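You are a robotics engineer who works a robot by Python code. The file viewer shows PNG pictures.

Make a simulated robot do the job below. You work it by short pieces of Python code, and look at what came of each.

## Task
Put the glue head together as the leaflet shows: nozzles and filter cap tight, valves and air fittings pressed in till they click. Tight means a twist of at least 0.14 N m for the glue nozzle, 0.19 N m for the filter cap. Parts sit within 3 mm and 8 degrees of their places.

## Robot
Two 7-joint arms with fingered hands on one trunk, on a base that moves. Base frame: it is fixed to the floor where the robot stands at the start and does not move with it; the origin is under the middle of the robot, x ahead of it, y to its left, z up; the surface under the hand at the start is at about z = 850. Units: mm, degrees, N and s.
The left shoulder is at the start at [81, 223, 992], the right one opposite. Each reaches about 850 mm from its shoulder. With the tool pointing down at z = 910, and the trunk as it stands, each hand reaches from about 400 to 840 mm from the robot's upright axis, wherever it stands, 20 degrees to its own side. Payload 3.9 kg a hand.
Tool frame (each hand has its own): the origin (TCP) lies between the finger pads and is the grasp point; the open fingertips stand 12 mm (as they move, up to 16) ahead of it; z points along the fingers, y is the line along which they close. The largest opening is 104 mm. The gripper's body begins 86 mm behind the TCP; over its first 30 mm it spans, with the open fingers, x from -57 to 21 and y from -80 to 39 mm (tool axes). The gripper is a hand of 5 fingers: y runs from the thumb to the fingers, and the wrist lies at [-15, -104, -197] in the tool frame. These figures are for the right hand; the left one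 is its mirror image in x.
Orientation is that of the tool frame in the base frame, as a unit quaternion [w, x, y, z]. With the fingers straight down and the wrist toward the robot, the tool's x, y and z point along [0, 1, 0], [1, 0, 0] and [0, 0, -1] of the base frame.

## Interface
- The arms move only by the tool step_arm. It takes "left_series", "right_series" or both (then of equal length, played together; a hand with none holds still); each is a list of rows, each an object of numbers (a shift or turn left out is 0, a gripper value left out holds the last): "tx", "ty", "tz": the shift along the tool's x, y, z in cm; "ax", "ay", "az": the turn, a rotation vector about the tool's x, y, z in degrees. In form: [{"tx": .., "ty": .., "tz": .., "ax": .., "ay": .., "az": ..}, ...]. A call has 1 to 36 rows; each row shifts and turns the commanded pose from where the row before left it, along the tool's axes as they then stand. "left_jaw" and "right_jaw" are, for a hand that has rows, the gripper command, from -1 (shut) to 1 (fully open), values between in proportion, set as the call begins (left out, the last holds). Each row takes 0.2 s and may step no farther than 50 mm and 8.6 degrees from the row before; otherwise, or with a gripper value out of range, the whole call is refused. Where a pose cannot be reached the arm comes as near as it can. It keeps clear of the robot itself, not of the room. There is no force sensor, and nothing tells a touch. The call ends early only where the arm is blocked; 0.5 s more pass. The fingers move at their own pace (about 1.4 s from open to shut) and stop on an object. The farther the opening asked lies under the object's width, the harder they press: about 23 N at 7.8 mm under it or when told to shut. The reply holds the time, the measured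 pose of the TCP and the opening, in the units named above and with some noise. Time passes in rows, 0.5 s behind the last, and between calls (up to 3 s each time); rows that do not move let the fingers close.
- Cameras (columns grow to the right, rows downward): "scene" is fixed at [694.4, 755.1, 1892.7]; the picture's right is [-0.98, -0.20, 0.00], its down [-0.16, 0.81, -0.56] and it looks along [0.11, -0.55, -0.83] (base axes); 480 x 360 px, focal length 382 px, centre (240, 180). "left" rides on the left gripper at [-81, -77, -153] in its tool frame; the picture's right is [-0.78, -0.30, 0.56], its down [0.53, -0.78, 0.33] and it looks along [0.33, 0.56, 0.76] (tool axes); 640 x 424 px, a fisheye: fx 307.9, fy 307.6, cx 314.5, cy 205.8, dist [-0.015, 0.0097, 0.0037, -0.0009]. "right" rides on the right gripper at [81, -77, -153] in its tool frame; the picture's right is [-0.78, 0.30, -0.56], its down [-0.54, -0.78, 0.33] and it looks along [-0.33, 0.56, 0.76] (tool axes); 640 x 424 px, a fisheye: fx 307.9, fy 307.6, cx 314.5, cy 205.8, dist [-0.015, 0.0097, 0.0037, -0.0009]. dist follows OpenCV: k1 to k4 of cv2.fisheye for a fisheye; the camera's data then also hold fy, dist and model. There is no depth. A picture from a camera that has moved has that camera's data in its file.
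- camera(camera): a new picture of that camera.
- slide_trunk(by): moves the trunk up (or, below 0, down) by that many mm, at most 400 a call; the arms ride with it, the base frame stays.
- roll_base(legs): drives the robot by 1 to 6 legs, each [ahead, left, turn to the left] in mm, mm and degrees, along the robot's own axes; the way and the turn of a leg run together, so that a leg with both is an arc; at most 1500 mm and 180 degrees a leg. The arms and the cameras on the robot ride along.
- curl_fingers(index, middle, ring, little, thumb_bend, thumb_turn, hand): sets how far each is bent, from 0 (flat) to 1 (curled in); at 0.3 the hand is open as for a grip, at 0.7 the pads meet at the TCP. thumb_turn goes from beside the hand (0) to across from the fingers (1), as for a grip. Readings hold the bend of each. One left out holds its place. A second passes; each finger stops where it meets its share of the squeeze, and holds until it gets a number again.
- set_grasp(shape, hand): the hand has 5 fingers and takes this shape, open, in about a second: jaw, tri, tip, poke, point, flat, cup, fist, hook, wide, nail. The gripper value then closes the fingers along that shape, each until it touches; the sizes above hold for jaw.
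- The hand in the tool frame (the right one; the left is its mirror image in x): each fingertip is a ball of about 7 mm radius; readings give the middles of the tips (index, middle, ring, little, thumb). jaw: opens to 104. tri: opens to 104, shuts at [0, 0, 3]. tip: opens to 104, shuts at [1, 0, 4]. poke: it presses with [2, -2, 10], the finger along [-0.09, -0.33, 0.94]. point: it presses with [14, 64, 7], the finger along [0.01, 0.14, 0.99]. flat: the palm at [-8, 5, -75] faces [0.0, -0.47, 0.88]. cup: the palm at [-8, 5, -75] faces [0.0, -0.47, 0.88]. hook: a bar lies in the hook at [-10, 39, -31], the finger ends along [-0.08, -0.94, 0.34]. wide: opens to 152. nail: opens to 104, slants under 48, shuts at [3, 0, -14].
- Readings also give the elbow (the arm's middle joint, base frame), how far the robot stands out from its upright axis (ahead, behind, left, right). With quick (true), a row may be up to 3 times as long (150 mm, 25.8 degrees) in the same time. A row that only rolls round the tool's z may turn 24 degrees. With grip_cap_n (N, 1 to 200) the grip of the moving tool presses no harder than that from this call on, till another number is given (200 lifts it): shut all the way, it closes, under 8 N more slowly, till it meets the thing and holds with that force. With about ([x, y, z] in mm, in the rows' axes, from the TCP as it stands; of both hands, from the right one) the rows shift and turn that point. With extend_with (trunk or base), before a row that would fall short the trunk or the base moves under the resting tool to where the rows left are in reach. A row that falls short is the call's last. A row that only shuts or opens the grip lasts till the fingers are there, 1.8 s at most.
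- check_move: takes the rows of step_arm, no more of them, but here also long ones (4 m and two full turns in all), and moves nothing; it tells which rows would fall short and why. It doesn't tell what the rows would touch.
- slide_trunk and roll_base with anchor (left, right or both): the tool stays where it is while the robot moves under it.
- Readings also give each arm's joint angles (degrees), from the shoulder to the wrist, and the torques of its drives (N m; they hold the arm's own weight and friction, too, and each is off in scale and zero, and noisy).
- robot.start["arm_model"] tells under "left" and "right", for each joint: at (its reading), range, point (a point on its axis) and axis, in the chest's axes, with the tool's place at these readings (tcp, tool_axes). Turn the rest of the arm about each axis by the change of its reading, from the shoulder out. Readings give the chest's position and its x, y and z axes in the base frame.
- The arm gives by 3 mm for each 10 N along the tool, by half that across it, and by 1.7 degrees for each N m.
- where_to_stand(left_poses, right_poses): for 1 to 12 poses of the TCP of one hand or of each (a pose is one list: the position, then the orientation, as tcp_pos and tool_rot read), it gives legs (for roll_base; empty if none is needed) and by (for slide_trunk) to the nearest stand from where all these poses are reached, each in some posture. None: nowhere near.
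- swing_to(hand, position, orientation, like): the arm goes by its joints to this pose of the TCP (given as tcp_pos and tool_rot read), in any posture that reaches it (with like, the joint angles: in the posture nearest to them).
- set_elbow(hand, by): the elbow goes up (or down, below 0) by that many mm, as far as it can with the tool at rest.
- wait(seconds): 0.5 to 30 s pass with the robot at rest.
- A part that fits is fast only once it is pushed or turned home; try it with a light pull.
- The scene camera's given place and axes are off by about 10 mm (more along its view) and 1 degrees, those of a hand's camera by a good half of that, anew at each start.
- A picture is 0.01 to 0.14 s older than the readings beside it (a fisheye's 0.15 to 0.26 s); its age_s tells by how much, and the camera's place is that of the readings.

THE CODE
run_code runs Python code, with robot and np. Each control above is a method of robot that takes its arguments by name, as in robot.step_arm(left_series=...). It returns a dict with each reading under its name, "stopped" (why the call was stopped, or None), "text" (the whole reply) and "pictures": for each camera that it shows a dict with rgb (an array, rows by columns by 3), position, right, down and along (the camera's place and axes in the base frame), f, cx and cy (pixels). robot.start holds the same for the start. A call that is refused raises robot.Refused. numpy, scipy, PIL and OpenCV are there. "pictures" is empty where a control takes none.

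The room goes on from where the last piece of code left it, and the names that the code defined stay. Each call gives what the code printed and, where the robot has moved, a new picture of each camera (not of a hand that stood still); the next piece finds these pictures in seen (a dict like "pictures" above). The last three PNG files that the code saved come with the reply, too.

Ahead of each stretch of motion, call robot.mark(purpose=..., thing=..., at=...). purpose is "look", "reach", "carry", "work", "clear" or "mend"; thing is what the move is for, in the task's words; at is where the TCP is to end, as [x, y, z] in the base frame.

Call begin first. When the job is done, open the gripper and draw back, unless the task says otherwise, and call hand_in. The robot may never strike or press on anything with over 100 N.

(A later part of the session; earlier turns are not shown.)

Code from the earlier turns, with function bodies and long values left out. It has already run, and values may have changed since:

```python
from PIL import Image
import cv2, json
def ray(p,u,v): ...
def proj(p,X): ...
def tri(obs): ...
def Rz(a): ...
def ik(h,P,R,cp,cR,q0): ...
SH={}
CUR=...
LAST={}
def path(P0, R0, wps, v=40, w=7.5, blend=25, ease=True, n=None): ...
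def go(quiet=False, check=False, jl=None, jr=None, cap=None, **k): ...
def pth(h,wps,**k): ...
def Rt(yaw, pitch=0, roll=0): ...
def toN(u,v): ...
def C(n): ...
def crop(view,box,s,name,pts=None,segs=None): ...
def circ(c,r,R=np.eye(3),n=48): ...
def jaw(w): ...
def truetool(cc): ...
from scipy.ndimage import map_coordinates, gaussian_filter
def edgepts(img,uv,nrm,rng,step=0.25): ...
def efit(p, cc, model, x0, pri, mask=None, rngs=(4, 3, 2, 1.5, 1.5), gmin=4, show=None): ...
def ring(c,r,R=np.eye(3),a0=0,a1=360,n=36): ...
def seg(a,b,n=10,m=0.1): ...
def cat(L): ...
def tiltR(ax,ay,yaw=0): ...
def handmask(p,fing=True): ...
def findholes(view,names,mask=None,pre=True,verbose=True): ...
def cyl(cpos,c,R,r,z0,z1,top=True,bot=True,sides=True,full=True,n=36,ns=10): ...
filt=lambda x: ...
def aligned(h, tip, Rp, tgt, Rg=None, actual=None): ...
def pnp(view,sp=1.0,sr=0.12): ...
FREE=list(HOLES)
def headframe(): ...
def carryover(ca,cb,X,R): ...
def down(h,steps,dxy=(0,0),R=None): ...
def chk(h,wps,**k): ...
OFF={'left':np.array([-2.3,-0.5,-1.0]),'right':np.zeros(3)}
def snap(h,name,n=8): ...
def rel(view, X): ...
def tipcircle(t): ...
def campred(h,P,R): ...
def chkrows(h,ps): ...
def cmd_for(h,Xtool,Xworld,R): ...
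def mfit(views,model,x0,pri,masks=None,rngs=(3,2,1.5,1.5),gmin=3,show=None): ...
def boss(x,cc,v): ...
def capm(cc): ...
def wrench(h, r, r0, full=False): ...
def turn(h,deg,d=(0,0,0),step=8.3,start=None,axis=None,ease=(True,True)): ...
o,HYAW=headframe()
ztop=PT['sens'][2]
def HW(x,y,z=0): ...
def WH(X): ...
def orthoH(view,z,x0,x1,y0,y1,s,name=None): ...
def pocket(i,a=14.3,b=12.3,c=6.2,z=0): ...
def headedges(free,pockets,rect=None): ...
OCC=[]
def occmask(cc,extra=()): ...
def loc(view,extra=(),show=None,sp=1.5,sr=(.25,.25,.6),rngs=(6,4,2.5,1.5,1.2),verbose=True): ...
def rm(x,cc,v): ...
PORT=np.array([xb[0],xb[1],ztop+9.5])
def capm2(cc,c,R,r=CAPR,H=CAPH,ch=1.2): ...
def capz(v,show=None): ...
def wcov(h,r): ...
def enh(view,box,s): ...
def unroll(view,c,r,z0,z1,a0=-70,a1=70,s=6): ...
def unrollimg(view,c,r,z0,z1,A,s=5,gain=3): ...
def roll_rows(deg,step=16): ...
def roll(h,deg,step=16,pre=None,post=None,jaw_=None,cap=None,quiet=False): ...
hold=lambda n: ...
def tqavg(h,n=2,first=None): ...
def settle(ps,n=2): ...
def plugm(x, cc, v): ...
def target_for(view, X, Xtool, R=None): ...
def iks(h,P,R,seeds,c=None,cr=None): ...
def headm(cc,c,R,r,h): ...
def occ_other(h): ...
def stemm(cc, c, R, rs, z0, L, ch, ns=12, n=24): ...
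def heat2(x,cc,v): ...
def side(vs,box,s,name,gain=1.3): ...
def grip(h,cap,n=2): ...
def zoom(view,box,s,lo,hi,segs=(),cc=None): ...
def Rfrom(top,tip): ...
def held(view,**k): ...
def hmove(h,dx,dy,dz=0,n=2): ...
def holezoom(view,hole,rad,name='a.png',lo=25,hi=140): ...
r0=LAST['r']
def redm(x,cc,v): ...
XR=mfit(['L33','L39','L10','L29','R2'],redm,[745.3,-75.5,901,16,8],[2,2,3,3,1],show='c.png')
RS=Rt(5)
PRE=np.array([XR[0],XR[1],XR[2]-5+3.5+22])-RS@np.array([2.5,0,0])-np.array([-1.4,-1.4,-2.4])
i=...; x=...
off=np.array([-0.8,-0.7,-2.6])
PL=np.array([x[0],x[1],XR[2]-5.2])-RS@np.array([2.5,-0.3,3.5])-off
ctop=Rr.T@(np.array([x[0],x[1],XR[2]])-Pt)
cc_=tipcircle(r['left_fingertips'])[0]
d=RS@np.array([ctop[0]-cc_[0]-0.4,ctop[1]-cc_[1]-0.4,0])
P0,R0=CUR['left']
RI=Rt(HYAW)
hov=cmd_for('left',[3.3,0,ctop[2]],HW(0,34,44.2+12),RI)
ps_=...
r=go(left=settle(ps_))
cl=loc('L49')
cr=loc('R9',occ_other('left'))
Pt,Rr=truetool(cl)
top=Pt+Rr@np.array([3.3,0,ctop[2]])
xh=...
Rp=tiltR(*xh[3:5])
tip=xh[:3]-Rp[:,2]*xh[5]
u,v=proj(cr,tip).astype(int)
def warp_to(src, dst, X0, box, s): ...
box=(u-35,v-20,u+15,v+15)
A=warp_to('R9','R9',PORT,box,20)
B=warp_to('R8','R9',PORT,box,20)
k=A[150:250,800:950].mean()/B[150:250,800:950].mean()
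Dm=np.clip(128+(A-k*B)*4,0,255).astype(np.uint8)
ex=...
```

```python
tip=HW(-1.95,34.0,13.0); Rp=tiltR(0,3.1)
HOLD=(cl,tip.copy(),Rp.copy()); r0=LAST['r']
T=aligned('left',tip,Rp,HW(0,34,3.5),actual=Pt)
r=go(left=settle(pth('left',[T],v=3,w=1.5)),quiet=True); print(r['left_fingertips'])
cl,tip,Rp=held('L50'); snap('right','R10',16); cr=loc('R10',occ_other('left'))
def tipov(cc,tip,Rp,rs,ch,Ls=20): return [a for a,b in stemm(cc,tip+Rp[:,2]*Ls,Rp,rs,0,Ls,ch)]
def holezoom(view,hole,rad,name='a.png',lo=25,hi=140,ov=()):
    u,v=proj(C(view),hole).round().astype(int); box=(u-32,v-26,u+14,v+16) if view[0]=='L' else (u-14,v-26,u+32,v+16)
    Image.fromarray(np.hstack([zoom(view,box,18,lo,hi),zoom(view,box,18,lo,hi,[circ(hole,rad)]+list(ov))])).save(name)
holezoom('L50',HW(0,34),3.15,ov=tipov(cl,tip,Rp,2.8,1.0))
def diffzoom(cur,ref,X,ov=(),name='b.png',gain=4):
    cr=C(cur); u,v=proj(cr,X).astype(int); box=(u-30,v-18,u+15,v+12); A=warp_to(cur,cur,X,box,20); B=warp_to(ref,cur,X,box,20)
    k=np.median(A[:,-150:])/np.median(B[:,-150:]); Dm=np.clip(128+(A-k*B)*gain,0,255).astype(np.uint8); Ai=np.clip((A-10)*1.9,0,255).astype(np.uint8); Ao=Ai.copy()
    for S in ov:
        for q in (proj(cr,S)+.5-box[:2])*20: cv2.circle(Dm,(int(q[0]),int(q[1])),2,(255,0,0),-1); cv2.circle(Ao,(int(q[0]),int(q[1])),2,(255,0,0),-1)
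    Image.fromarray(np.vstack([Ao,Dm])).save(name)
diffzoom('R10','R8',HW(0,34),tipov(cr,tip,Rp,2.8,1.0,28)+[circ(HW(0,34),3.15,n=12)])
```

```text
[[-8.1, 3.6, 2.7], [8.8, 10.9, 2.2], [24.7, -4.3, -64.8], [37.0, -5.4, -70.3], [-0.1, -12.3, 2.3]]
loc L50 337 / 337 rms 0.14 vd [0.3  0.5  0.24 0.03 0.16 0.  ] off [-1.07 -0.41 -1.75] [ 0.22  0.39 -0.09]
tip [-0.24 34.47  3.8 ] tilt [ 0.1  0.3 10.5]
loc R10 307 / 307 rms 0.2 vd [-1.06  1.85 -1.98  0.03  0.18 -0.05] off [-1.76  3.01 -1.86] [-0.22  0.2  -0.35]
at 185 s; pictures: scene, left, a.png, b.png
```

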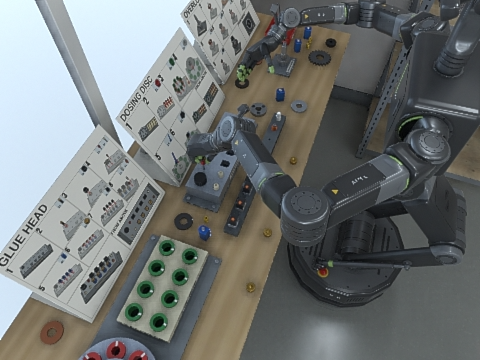

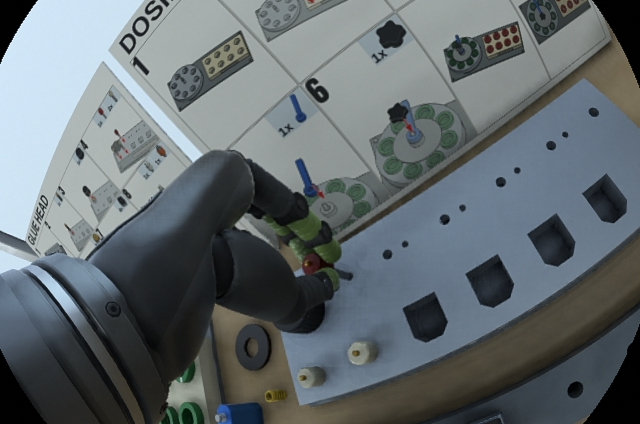

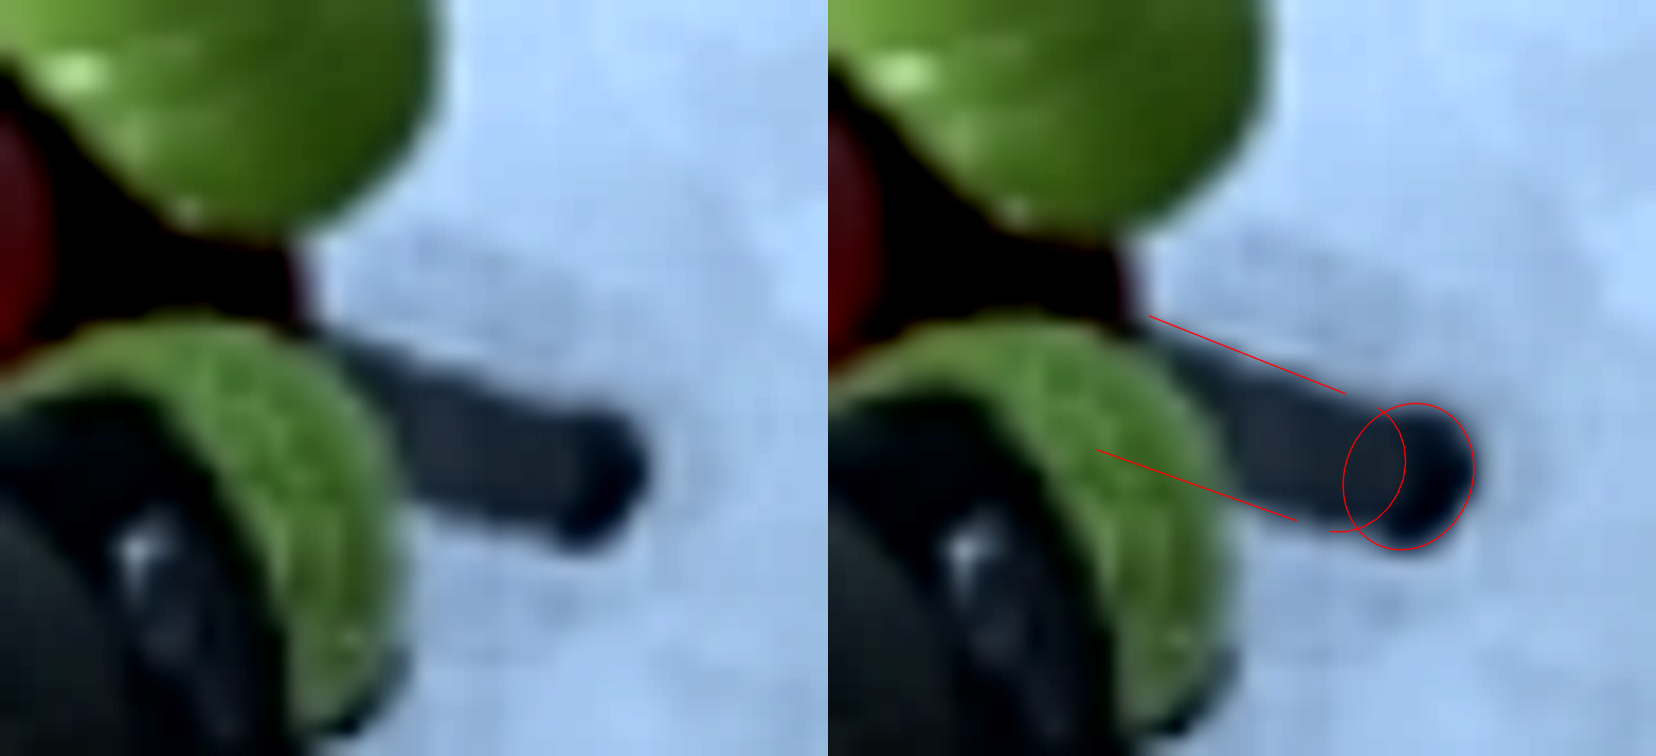

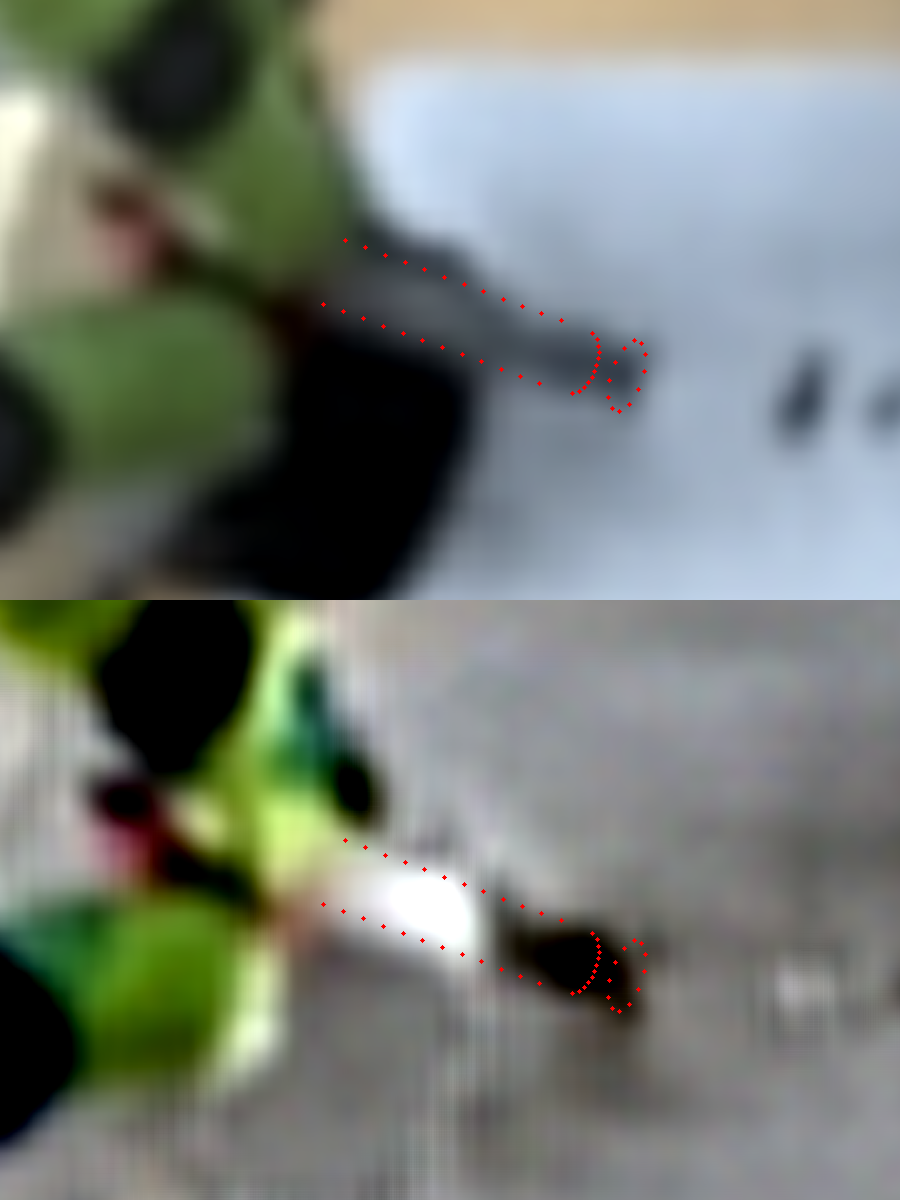

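```python
HOLD=(cl,tip.copy(),Rp.copy()); r0=LAST['r']
d=Rz(HYAW)@np.array([0.35,-0.5,0])
r=go(left=settle(down('left',[0,1,1.2,1.2,1.2,1.2,1.2],d[:2]))); print(r['left_fingertips'],wrench('left',r,r0))
cl,tip,Rp=held('L51'); holezoom('L51',HW(0,34),3.15,ov=tipov(cl,tip,Rp,2.8,1.0)); side(['L50','L51'],(285,235,365,305),8,'b.png')
```

```text
left P [928.8  96.2 943.6] err [-1.8 -0.4 -1.3] rerr [ 0.1  0.2 -0. ] w 8.2 q [95.7, 52.1, -102.8, 100.6, 55.7, -55.8, 60.0] tq [13.94, 0.17, 7.42, -0.13, -0.58, 0.42, 0.01] elb [637.8, 369.0, 1191.0]
t 186.5 stopped None chest [314.3, -57.5, 1179.7]
[[-8.1, 3.6, 2.7], [8.8, 10.9, 2.2], [24.7, -4.3, -64.8], [37.0, -5.4, -70.3], [-0.1, -12.3, 2.3]] [ 1.83 -1.62 -1.42  0.22  0.17  0.07]
loc L51 333 / 334 rms 0.13 vd [ 0.14  0.3   0.27 -0.08  0.17 -0.05] off [-2.19 -0.67 -1.49] [ 0.23  0.37 -0.07]
tip [-0.94 33.52 -2.95] tilt [ 0.1  0.3 10.5]
at 187 s; pictures: scene, left, a.png, b.png
```

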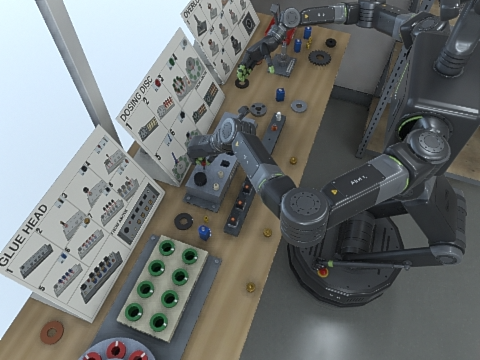

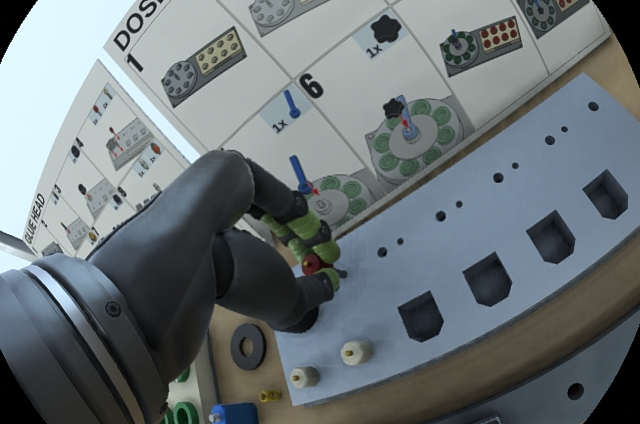

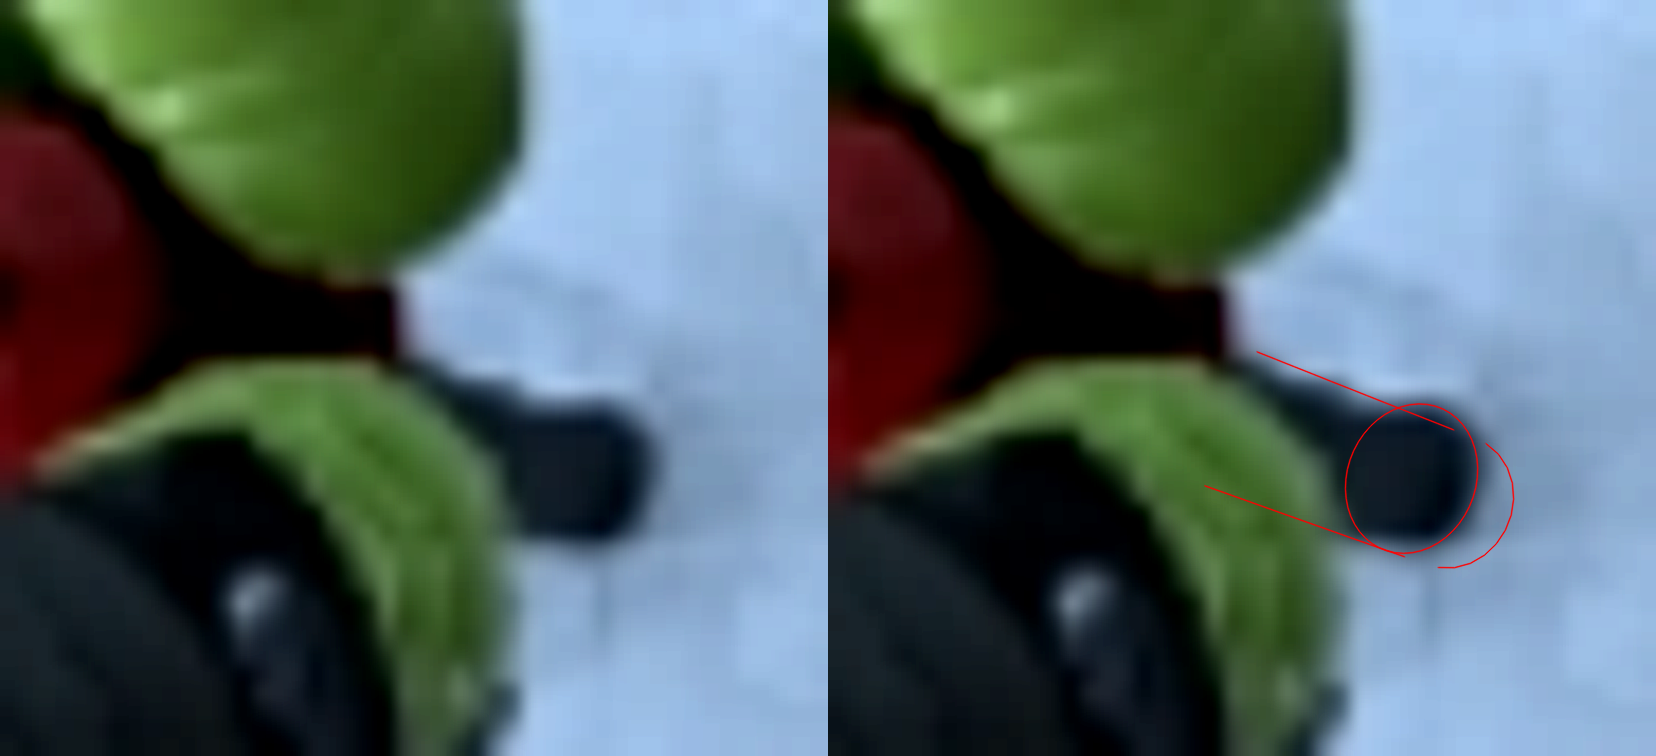

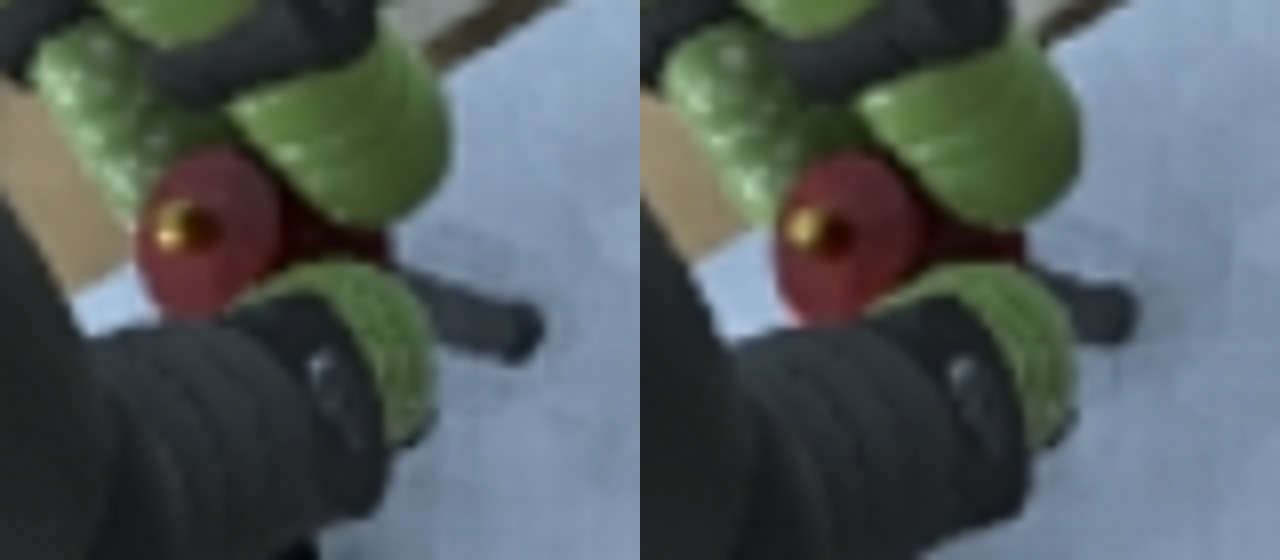

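```python
r0=LAST['r']
ps_=down('left',[2,4,6,6,4.5,2.5,1.5,1.2],(0.9,0.4))
robot.mark(purpose='work',thing='sensor',at=list(ps_[-1][0]))
r=go(left=settle(ps_,1)); print(r['left_fingertips'],wrench('left',r,r0))
cl,tip,Rp=held('L52',extra=[(HW(0,34),10,ztop,ztop+20)]); print(WH(tip+Rp[:,2]*44.3))
side(['L51','L52'],(285,235,365,305),8,'b.png')
def prism(cc,c,R,poly,z0,z1,n=6,bottom=True):
    # convex prism: top outline, silhouette verticals, visible bottom edges
    poly=np.array(poly,float); k=len(poly); v=R.T@(cc['position']-c); P=lambda i,z: c+R@np.r_[poly[i%k],z]; L=[]; vis=[]
    for i in range(k):
        a,b=poly[i],poly[(i+1)%k]; e=b-a; nn=np.array([e[1],-e[0]]); nn*=np.sign(nn@(a+b)); vis.append(nn@(v[:2]-a)>0)
    for i in range(k):
        m=max(2,int(np.linalg.norm(poly[i]-poly[(i+1)%k])/4)) if n is None else n[i]
        L.append(seg(P(i,z1),P(i+1,z1),m,.15))
    return L,vis,P
MODN=(6,6,2,3,2,6)
def modpoly(a=14,b=12,c=6): return [(a,b),(a,-b),(-a+c,-b),(-a,-b+c),(-a,b-c),(-a+c,b)]
VIS={}
def modm(cc,c,R,H,a=14,b=12,ch=6,key=None,stud=None,zlow=0):
    # c: centre of the bottom face; nose toward -x
    L,vis,P=prism(cc,c,R,modpoly(a,b,ch),0,H,MODN)
    if key is not None: vis=VIS.setdefault(key,vis)
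    for i in range(6):
        if vis[i] and zlow==0: L.append(seg(P(i,0),P(i+1,0),MODN[i],.15))
        if vis[i] or vis[i-1]: L.append(seg(P(i,zlow),P(i,H),10 if vis[i]!=vis[i-1] else 4,.08))
    if stud: L+=cyl(cc['position'],c,R,stud[0],H,H+stud[1],n=14,ns=2,full=False)
    return cat(L)
VIS.clear()
XM1=mfit(['L29','L2','L3','L35'][:3]+['L9'],lambda x,cc,v: modm(cc,x[:3],Rz(x[3]),x[4],x[5],x[6],x[7],key=v,stud=(x[8],x[9])),[886.7,298.6,851,158,44.5,14,12,6,4.2,7],[2,2,2,5,3,1,1,1,.5,2],rngs=(4,3,2,1.5,1.5),show='a.png'); print(XM1.round(2))
```

```text
left P [928.8  95.6 916.5] err [-2.7 -1.4 -0.7] rerr [ 0.2 -0.2 -0.1] w 7.6 q [92.4, 51.6, -103.1, 99.6, 51.9, -53.6, 62.0] tq [12.77, 0.75, 6.05, -0.86, -0.58, 0.08, -0.07] elb [638.3, 365.1, 1177.7]
t 188.7 stopped None chest [313.9, -57.8, 1179.8]
[[-8.1, 3.6, 2.7], [8.8, 10.9, 2.2], [24.7, -4.3, -64.8], [37.0, -5.4, -70.3], [-0.7, -13.0, 1.5]] [-1.34 -1.07  3.06  0.   -0.05  0.03]
loc L52 314 / 314 rms 0.15 vd [ 0.63  0.32  0.85  0.12  0.15 -0.15] off [-2.14 -1.07  0.51] [ 0.25  0.01 -0.11]
tip [  0.25  33.75 -28.64] tilt [ 0.1 -0.1 10.5]
[ 0.19878337 33.66440111 15.65893293]
[('L29', 68, 79), ('L2', 78, 79), ('L3', 79, 79), ('L9', 78, 80)]
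[886.63 299.05 851.01 159.18  44.43  13.76  11.71   5.99   4.08   9.03]
at 189 s; pictures: scene, left, b.png, a.png
```

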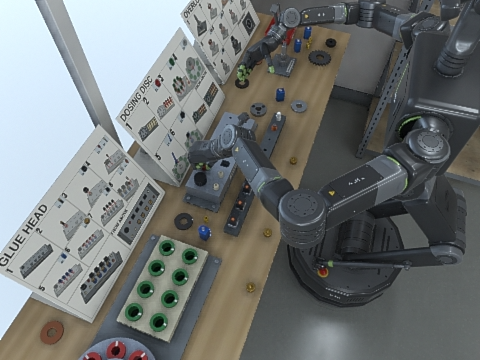

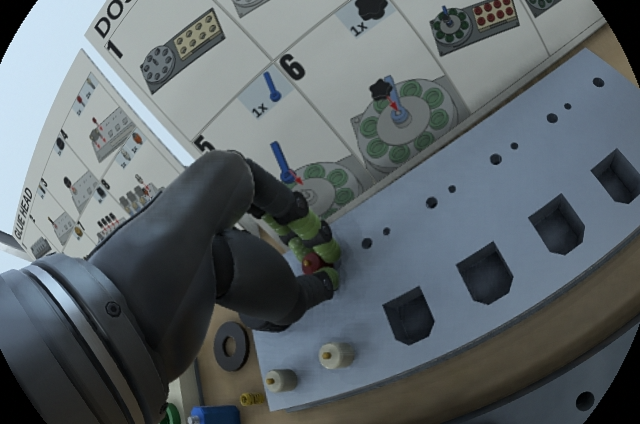

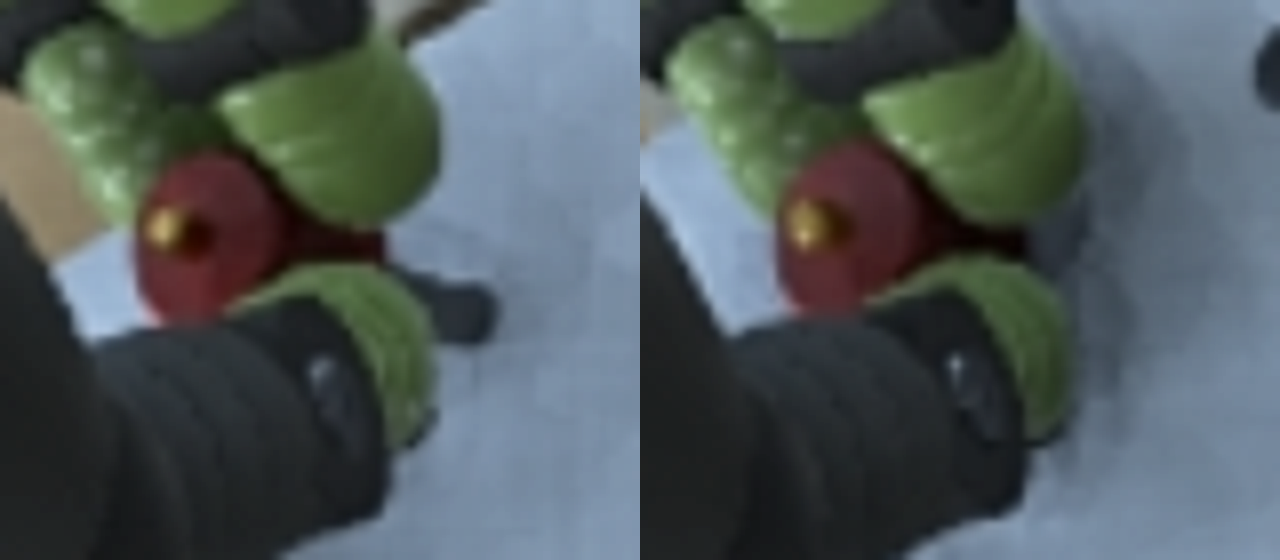

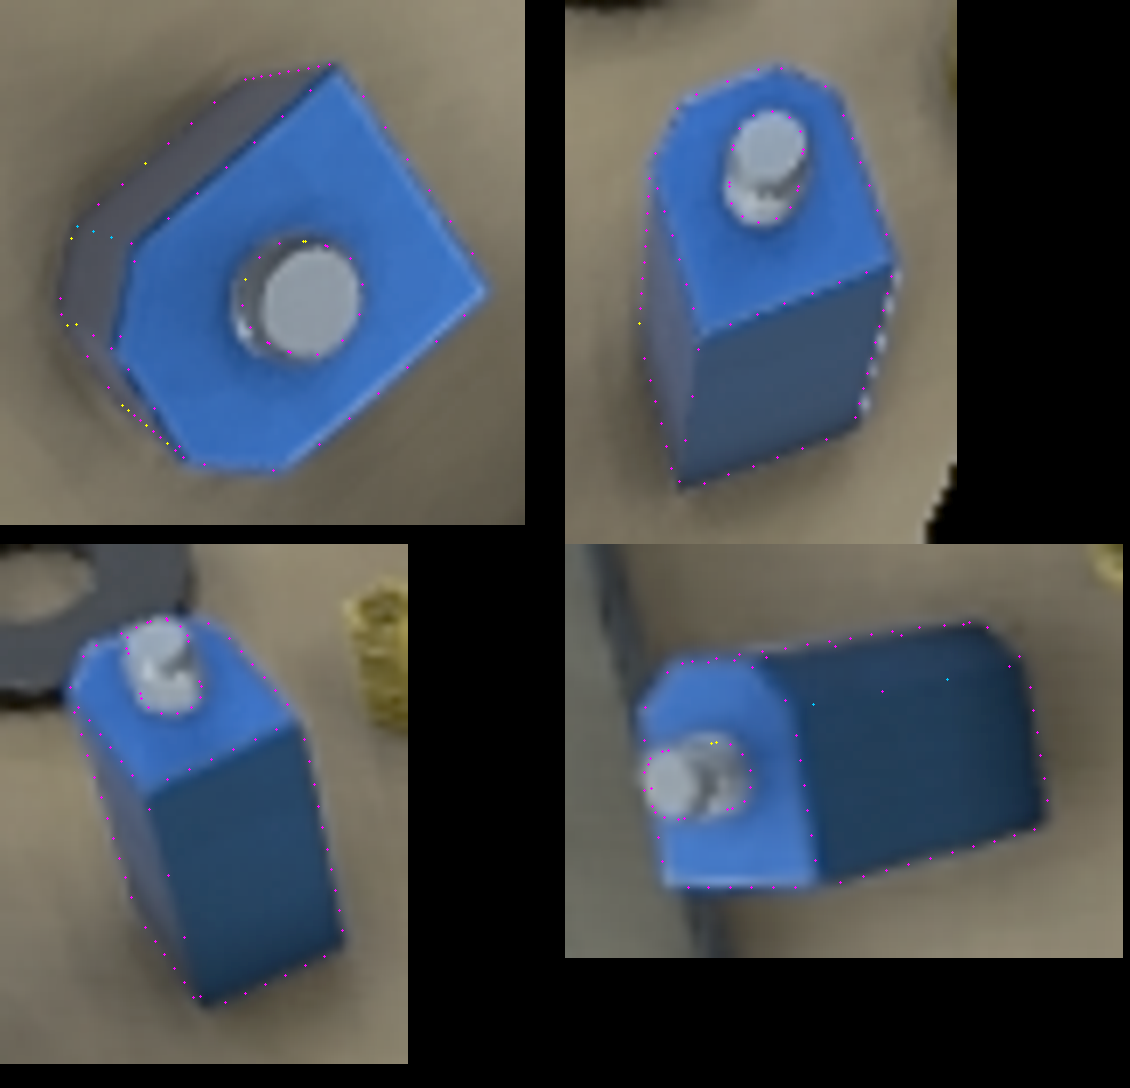

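```python
MOD=dict(H=44.5,a=13.85,b=11.8,ch=6.0)
rr=LAST['r']; cpN=np.array(rr['chest position']); cRN=np.array(rr['chest axes']).T
print('cup block corners',tri([(C('L3'),420+185/5,545/5),(C('L4'),190+975/4,208/4)]),tri([(C('L3'),190+806/4,178/4),(C('L2'),460+322/5,180+372/5)]))
qL=rr['left_joint angles']
for pit in (-15,0,10):
  for rol in (-20,-10,0,10,20):
    o=[]
    for seed in ([88,35,-104,45,94,-105,160],[88,35,-90,40,110,-105,-160]):
        q,e=ik('left',[886.6,299,892],Rt(159.2,pit,rol),cpN,cRN,seed); o.append((q.round().astype(int).tolist(),round(e,1)))
    print(pit,rol,o)
P0=CUR['left'][0]
for yg in (159.2,-200.8):
    ps_=[(P0+[0,0,50],Rt(-10))]+[(P0+[0,0,50]+(np.array([887,299,950])-P0-[0,0,50])*s,Rt(-10+(yg+10)*s)) for s in np.linspace(.05,1,20)]+[(np.array([887,299,894.]),Rt(yg))]
    print(yg,chkrows('left',ps_))
```

```text
cup block corners (array([863.05327454, 354.712766  , 877.40025715]), [array([-0.1,  0. ]), array([ 0.1, -0. ])]) (array([1001.24566938,  329.37332184,  879.29663477]), [array([-0.1,  0. ]), array([ 0.1, -0. ])])
-15 -20 [([100, 28, -145, 39, 122, -95, 170], np.float64(61.6)), ([91, 47, -106, 72, 84, -101, -158], np.float64(0.0))]
-15 -10 [([106, 35, -145, 52, 124, -88, 170], np.float64(36.8)), ([90, 49, -102, 69, 89, -101, -168], np.float64(0.1))]
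-15 0 [([109, 39, -145, 59, 126, -85, 170], np.float64(9.9)), ([83, 53, -87, 70, 86, -104, -170], np.float64(24.7))]
-15 10 [([89, 49, -99, 55, 101, -102, 169], np.float64(0.2)), ([69, 52, -63, 71, 80, -113, -170], np.float64(48.1))]
-15 20 [([87, 46, -97, 44, 105, -106, 157], np.float64(0.4)), ([67, 53, -59, 71, 85, -113, -170], np.float64(70.9))]
0 -20 [([91, 19, -145, 25, 118, -107, 170], np.float64(30.9)), ([89, 36, -109, 53, 87, -111, -170], np.float64(0.1))]
0 -10 [([98, 26, -145, 38, 123, -102, 170], np.float64(12.7)), ([87, 41, -99, 57, 86, -113, -170], np.float64(19.2))]
0 0 [([88, 35, -106, 39, 96, -113, 170], np.float64(0.1)), ([85, 44, -94, 59, 89, -113, -170], np.float64(39.3))]
0 10 [([90, 30, -122, 24, 114, -113, 155], np.float64(0.3)), ([83, 47, -88, 61, 93, -113, -170], np.float64(59.4))]
0 20 [([90, 27, -145, 17, 140, -113, 143], np.float64(11.1)), ([80, 49, -83, 61, 97, -113, -170], np.float64(79.4))]
10 -20 [([89, 17, -145, 24, 114, -112, 170], np.float64(9.1)), ([91, 31, -120, 49, 93, -113, -170], np.float64(19.6))]
10 -10 [([90, 21, -138, 24, 114, -113, 166], np.float64(0.2)), ([91, 35, -114, 52, 95, -113, -170], np.float64(37.0))]
10 0 [([90, 22, -145, 21, 126, -113, 158], np.float64(9.1)), ([90, 39, -108, 54, 98, -113, -170], np.float64(54.9))]
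10 10 [([91, 25, -145, 22, 132, -113, 153], np.float64(21.6)), ([89, 43, -103, 55, 101, -113, -170], np.float64(72.8))]
10 20 [([92, 28, -145, 23, 137, -113, 148], np.float64(35.6)), ([86, 46, -97, 56, 105, -113, -170], np.float64(90.5))]
159.2 every row is in reach
left fingertips at the last pose, as now bent (base frame): [[885.0, 307.0, 889.0], [872.0, 294.0, 889.0], [880.0, 273.0, 957.0], [877.0, 261.0, 962.0], [896.0, 294.0, 890.0]]
-200.8 left hand would fall short: row 19, 20, 21, 22 (row 19: joint 6, 7 at its end (1 is at the shoulder); short by 3.0 mm and 3.0 degrees; another posture of the arm reaches the last pose; with extend_with the robot looks for a place from which the rows are in reach)
left fingertips at the last pose, as now bent (base frame): [[885.0, 307.0, 889.0], [872.0, 294.0, 889.0], [880.0, 273.0, 957.0], [877.0, 261.0, 962.0], [896.0, 294.0, 890.0]]
at 189 s; pictures: scene
```

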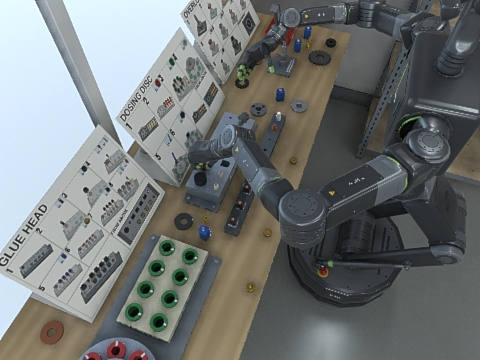

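```python
robot.mark(purpose='clear',thing='sensor',at=list(CUR['left'][0]+[0,0,30]))
go(left=down('left',[0]),jl=jaw(30),quiet=True)
OCC.append((HW(0,34,0),8,ztop,ztop+20)); FREE.remove('sens')
P0=CUR['left'][0]; YG=XM1[3]-90; RG=Rt(YG); OFFD=np.array([-1.8,-0.6,-1.8])
G1=XM1[:3]+Rz(XM1[3])@np.array([3,0,44.5-8+3.5]); PRE=G1+[0,0,32]-OFFD
robot.mark(purpose='reach',thing='glue module',at=list(PRE))
r=go(left=settle(pth('left',[(P0+[0,0,42],Rt(HYAW)),((P0+PRE)/2+[0,0,45],Rt(35)),(PRE+[0,0,16],RG),(PRE,RG)],v=26,w=7.5,blend=15)),jl=jaw(46))
snap('left','L53'); snap('right','R11',12); cr=loc('R11',occ_other('left')); cl=loc('L53')
def modfit(view,x0,pri,show=None,rngs=(4,3,2,1.5,1.5),mask=None,zlow=0):
    VIS.clear(); vs=[view] if isinstance(view,str) else view
    return mfit(vs,lambda x,cc,v: modm(cc,x[:3],tiltR(x[4],x[5],x[3]),MOD['H'],MOD['a'],MOD['b'],MOD['ch'],key=v,stud=(4.1,9),zlow=zlow),x0,pri,masks=mask or {v:handmask(SH[v]) for v in vs},rngs=rngs,show=show)
x=modfit('L53',[*XM1[:4],0,0],[3,3,.5,3,.01,.01],'a.png'); print(x.round(2),XM1[:4].round(2))
u,v=proj(cr,HW(0,34,8)).astype(int); crop('R11',(u-30,v-20,u+30,v+25),16,'b.png',[],[circ(HW(0,34,14.5),8),circ(HW(0,34,0),8)])
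```

```text
left P [883.2 301.  922.6] err [-2.4  0.3 -2.2] rerr [-0.  -0.2 -0.1] w 46.4 q [95.9, 60.4, -104.7, 96.6, 56.8, -94.3, 116.0] tq [12.72, -0.47, 6.49, -0.38, -0.73, -0.28, -0.03] elb [605.0, 399.8, 1181.9]
t 193.8 stopped None chest [314.4, -56.2, 1176.3]
loc R11 356 / 358 rms 0.2 vd [-0.72  1.62 -2.37  0.05  0.15 -0.05] off [-1.33  3.48 -2.04] [-0.21  0.31 -0.32]
loc L53 32 / 32 rms 0.04 vd [-0.14  0.2   0.85  0.01  0.02 -0.  ] off [-2.7   0.81 -1.07] [ 0.11 -0.24 -0.06]
[('L53', 80, 82)]
[886.79 299.28 851.19 158.5   -0.     0.  ] [886.63 299.05 851.01 159.18]
at 194 s; pictures: scene, left, a.png, b.png
```

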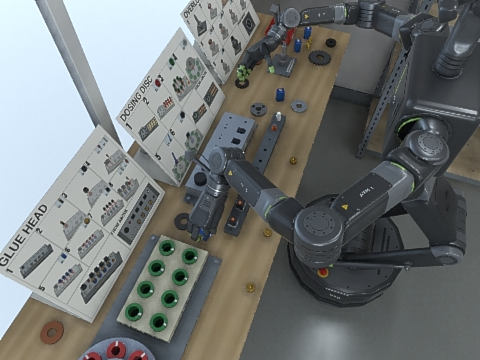

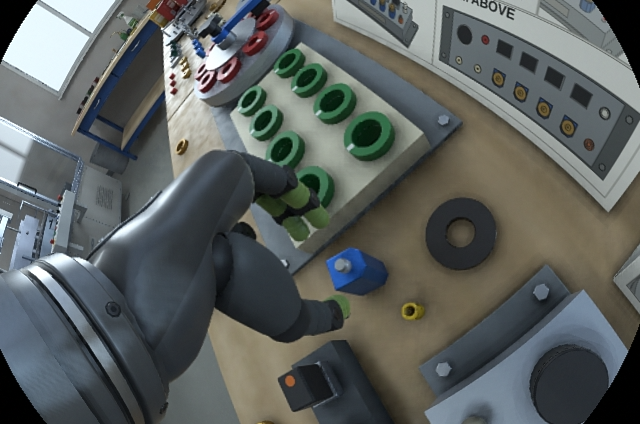

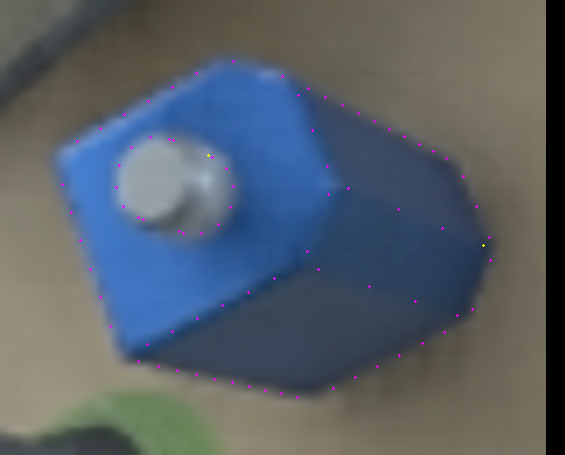

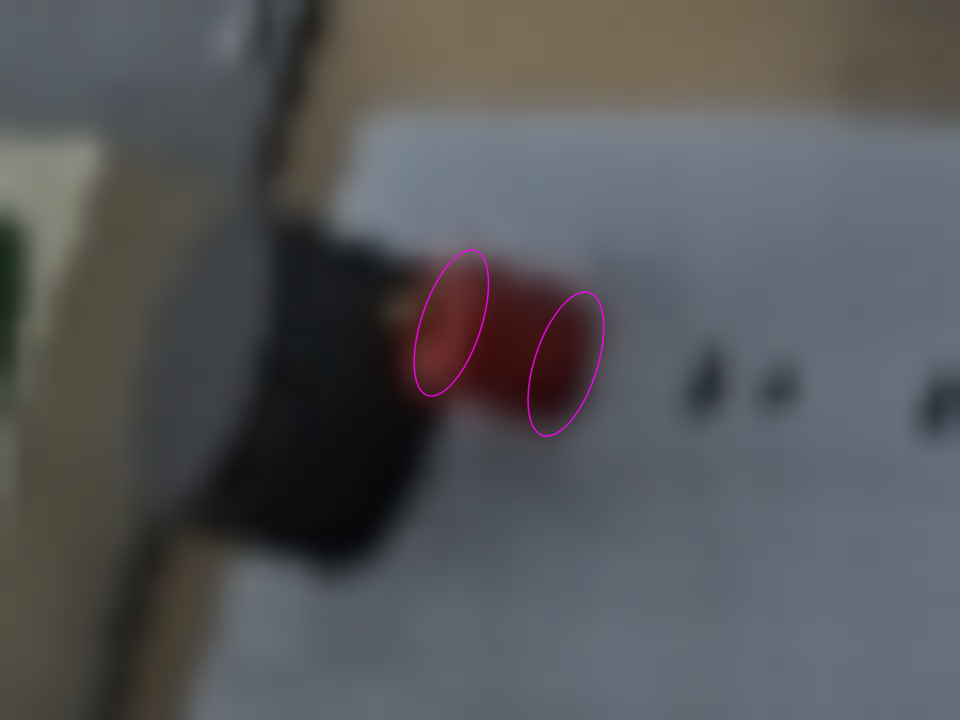

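```python
YG=158.8-90; RG=Rt(YG); off=np.array([-2.4,0.2,-1.5])
G1=x[:3]+Rz(158.8)@np.array([3,0,44.5-8+3.5]); PL=G1-off-RG@np.array([0,-0.5,0])
robot.mark(purpose='reach',thing='glue module',at=list(PL))
go(left=settle(pth('left',[(PL+[0,0,14],RG),(PL,RG)],v=10),1),jl=jaw(40),quiet=True)
r=grip('left',16); snap('left','L54'); cl=loc('L54')
x54=modfit('L54',[*x[:3],158.8,0,0],[3,3,.7,3,2,2],'a.png'); Pt,Rr=truetool(cl); print(x54.round(2)); MB=Rr.T@(x54[:3]-Pt); MRr=Rr.T@tiltR(x54[4],x54[5],x54[3]); print(MB)
P0,R0=CUR['left']; RI=Rt(HYAW-90+(YG+90-x54[3]))
OFF['left']=np.array([-1.5,-1.2,-2.0])
hov=cmd_for('left',MB,HW(-55,-7,14),RI)
robot.mark(purpose='carry',thing='glue module',at=list(hov))
ps_=pth('left',[(P0+[0,0,40],RG),(P0+[0,-12,92],Rt(YG-25)),([hov[0],hov[1]+110,990],Rt(YG-100)),(hov+[0,8,24],Rt(HYAW-84)),(hov+[0,0,6],RI)],v=26,w=8,blend=14)+[(hov+[0,0,2.5],RI),(hov,RI)]
print(len(ps_),chkrows('left',ps_))
r=go(left=settle(ps_)); print(r['left_fingertips'])
snap('left','L55',12); snap('right','R12',12); cl=loc('L55',[(HW(-55,-7),19,ztop,ztop+70)]); cr=loc('R12',occ_other('left')); Pt,Rr=truetool(cl)
def Rpar(R):
    z=R[:,2]; v=np.cross([0,0,1.],z); a=np.degrees(v/max(np.linalg.norm(v),1e-9)*np.arcsin(np.linalg.norm(v))); Y=tiltR(a[0],a[1]).T@R; return [np.degrees(np.arctan2(Y[1,0],Y[0,0])),a[0],a[1]]
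x55=modfit(['L55','R12'],[*(Pt+Rr@MB),*Rpar(Rr@MRr)],[2,2,1,3,3,3],'b.png'); print(WH(x55[:3]).round(2),x55[3]-HYAW,x55[4:],WH(Pt+Rr@MB))
```

```text
tips [-7.1, 16.4, 4.2] [8.3, 15.7, 3.9] [-0.2, -16.3, 2.8] w 18.5 (array([-0.09,  0.8 ]), 17.1, 3.63)
loc L54 27 / 27 rms 0.05 vd [-0.08  0.64 -0.14  0.05  0.01 -0.02] off [-2.47  0.59  0.1 ] [ 0.14 -0.09 -0.2 ]
[('L54', 63, 64)]
[886.42 299.63 850.85 158.8   -0.99   0.06]
[-2.71294273 -0.75542096 41.93186451]
27 every row is in reach
left fingertips at the last pose, as now bent (base frame): [[859.0, 55.0, 957.0], [876.0, 52.0, 957.0], [896.0, 69.0, 1026.0], [908.0, 68.0, 1031.0], [873.0, 86.0, 958.0]]
left P [870.   68.6 960.6] err [-2.8 -1.5 -2.1] rerr [ 0.1 -0.1  0. ] w 18.8 q [91.2, 46.9, -92.0, 77.4, 123.7, -70.8, -68.0] tq [14.77, 0.78, 7.5, -0.1, 0.65, 0.43, 0.04] elb [655.5, 344.5, 1175.8]
t 203.8 stopped None chest [314.1, -57.3, 1179.8]
[[-7.1, 16.4, 4.2], [8.3, 15.7, 3.9], [24.6, -4.8, -64.8], [36.7, -6.7, -69.9], [-0.2, -16.3, 2.8]]
loc L55 162 / 162 rms 0.15 vd [ 0.34  1.14  0.25  0.   -0.1  -0.09] off [-1.95 -0.93 -1.35] [ 0.14 -0.34 -0.13]
loc R12 302 / 302 rms 0.2 vd [-1.88  3.08 -2.23  0.05  0.02  0.01] off [-1.76  3.42 -2.42] [-0.23  0.24 -0.35]
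[('L55', 56, 61), ('R12', 33, 35)]
[-55.56  -6.02  15.28] -0.18084992618644158 [ 1.03346747 -0.38135221] [-55.25732662  -6.66834349  14.63679426]
at 204 s; pictures: scene, left, a.png, b.png
```

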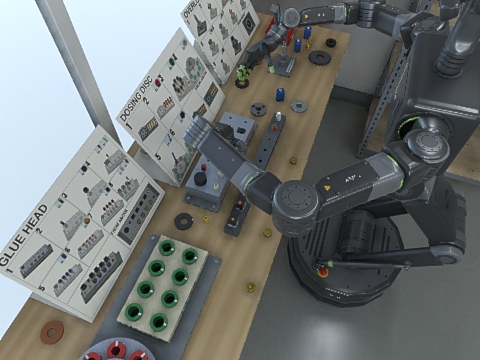

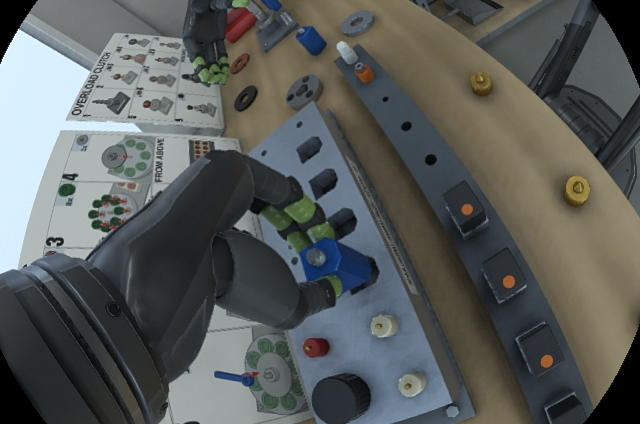

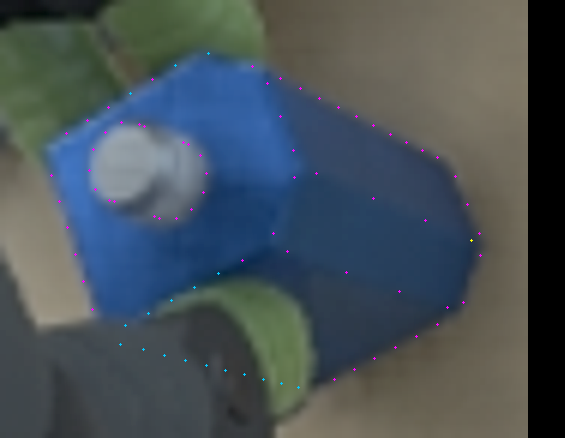

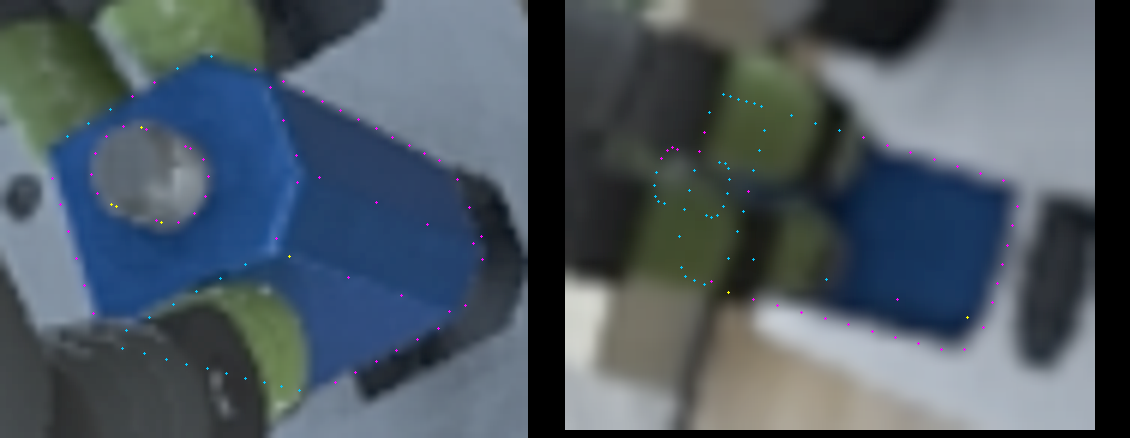

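```python
tip=x55[:3].copy(); Rp=tiltR(x55[4]*0.8,x55[5]*0.8,x55[3]); HOLD=(cl,tip.copy(),Rp.copy()); r0=LAST['r']
T=aligned('left',tip,Rp,HW(-55,-7,2.2),Rg=Rz(HYAW),actual=Pt)
ps_=[(T[0]+[0,0,z],T[1]) for z in (10,6.5,3.5,1.5,0)]
r=go(left=settle(ps_),quiet=True)
cl,tip,Rp=held('L56',extra=[(HW(-55,-7),19,ztop,ztop+58)])
def modov(c,R,z=0): return [[c+R@np.r_[p,z] for p in modpoly(MOD['a'],MOD['b'],MOD['ch'])+modpoly(MOD['a'],MOD['b'],MOD['ch'])[:1]]]
def pockzoom(view,i,tip,Rp,name='a.png',lo=10,hi=150):
    u,v=proj(C(view),HW(-55,-7-48*i)).round().astype(int); box=(u-58,v-42,u+30,v+32) if view[0]=='L' else (u-30,v-42,u+58,v+32)
    Image.fromarray(np.hstack([zoom(view,box,10,lo,hi),zoom(view,box,10,lo,hi,[pocket(i)]+modov(tip,Rp)+modov(tip,Rp,44.5))])).save(name)
pockzoom('L56',0,tip,Rp)
```

```text
loc L56 152 / 157 rms 0.17 vd [ 1.42  0.58 -0.73 -0.05  0.35 -0.24] off [-2.41 -1.56 -2.66] [ 0.26  0.28 -0.29]
tip [-55.79  -7.69   0.93] tilt [ 0.   0.6 -0.2]
at 206 s; pictures: scene, left, a.png
```

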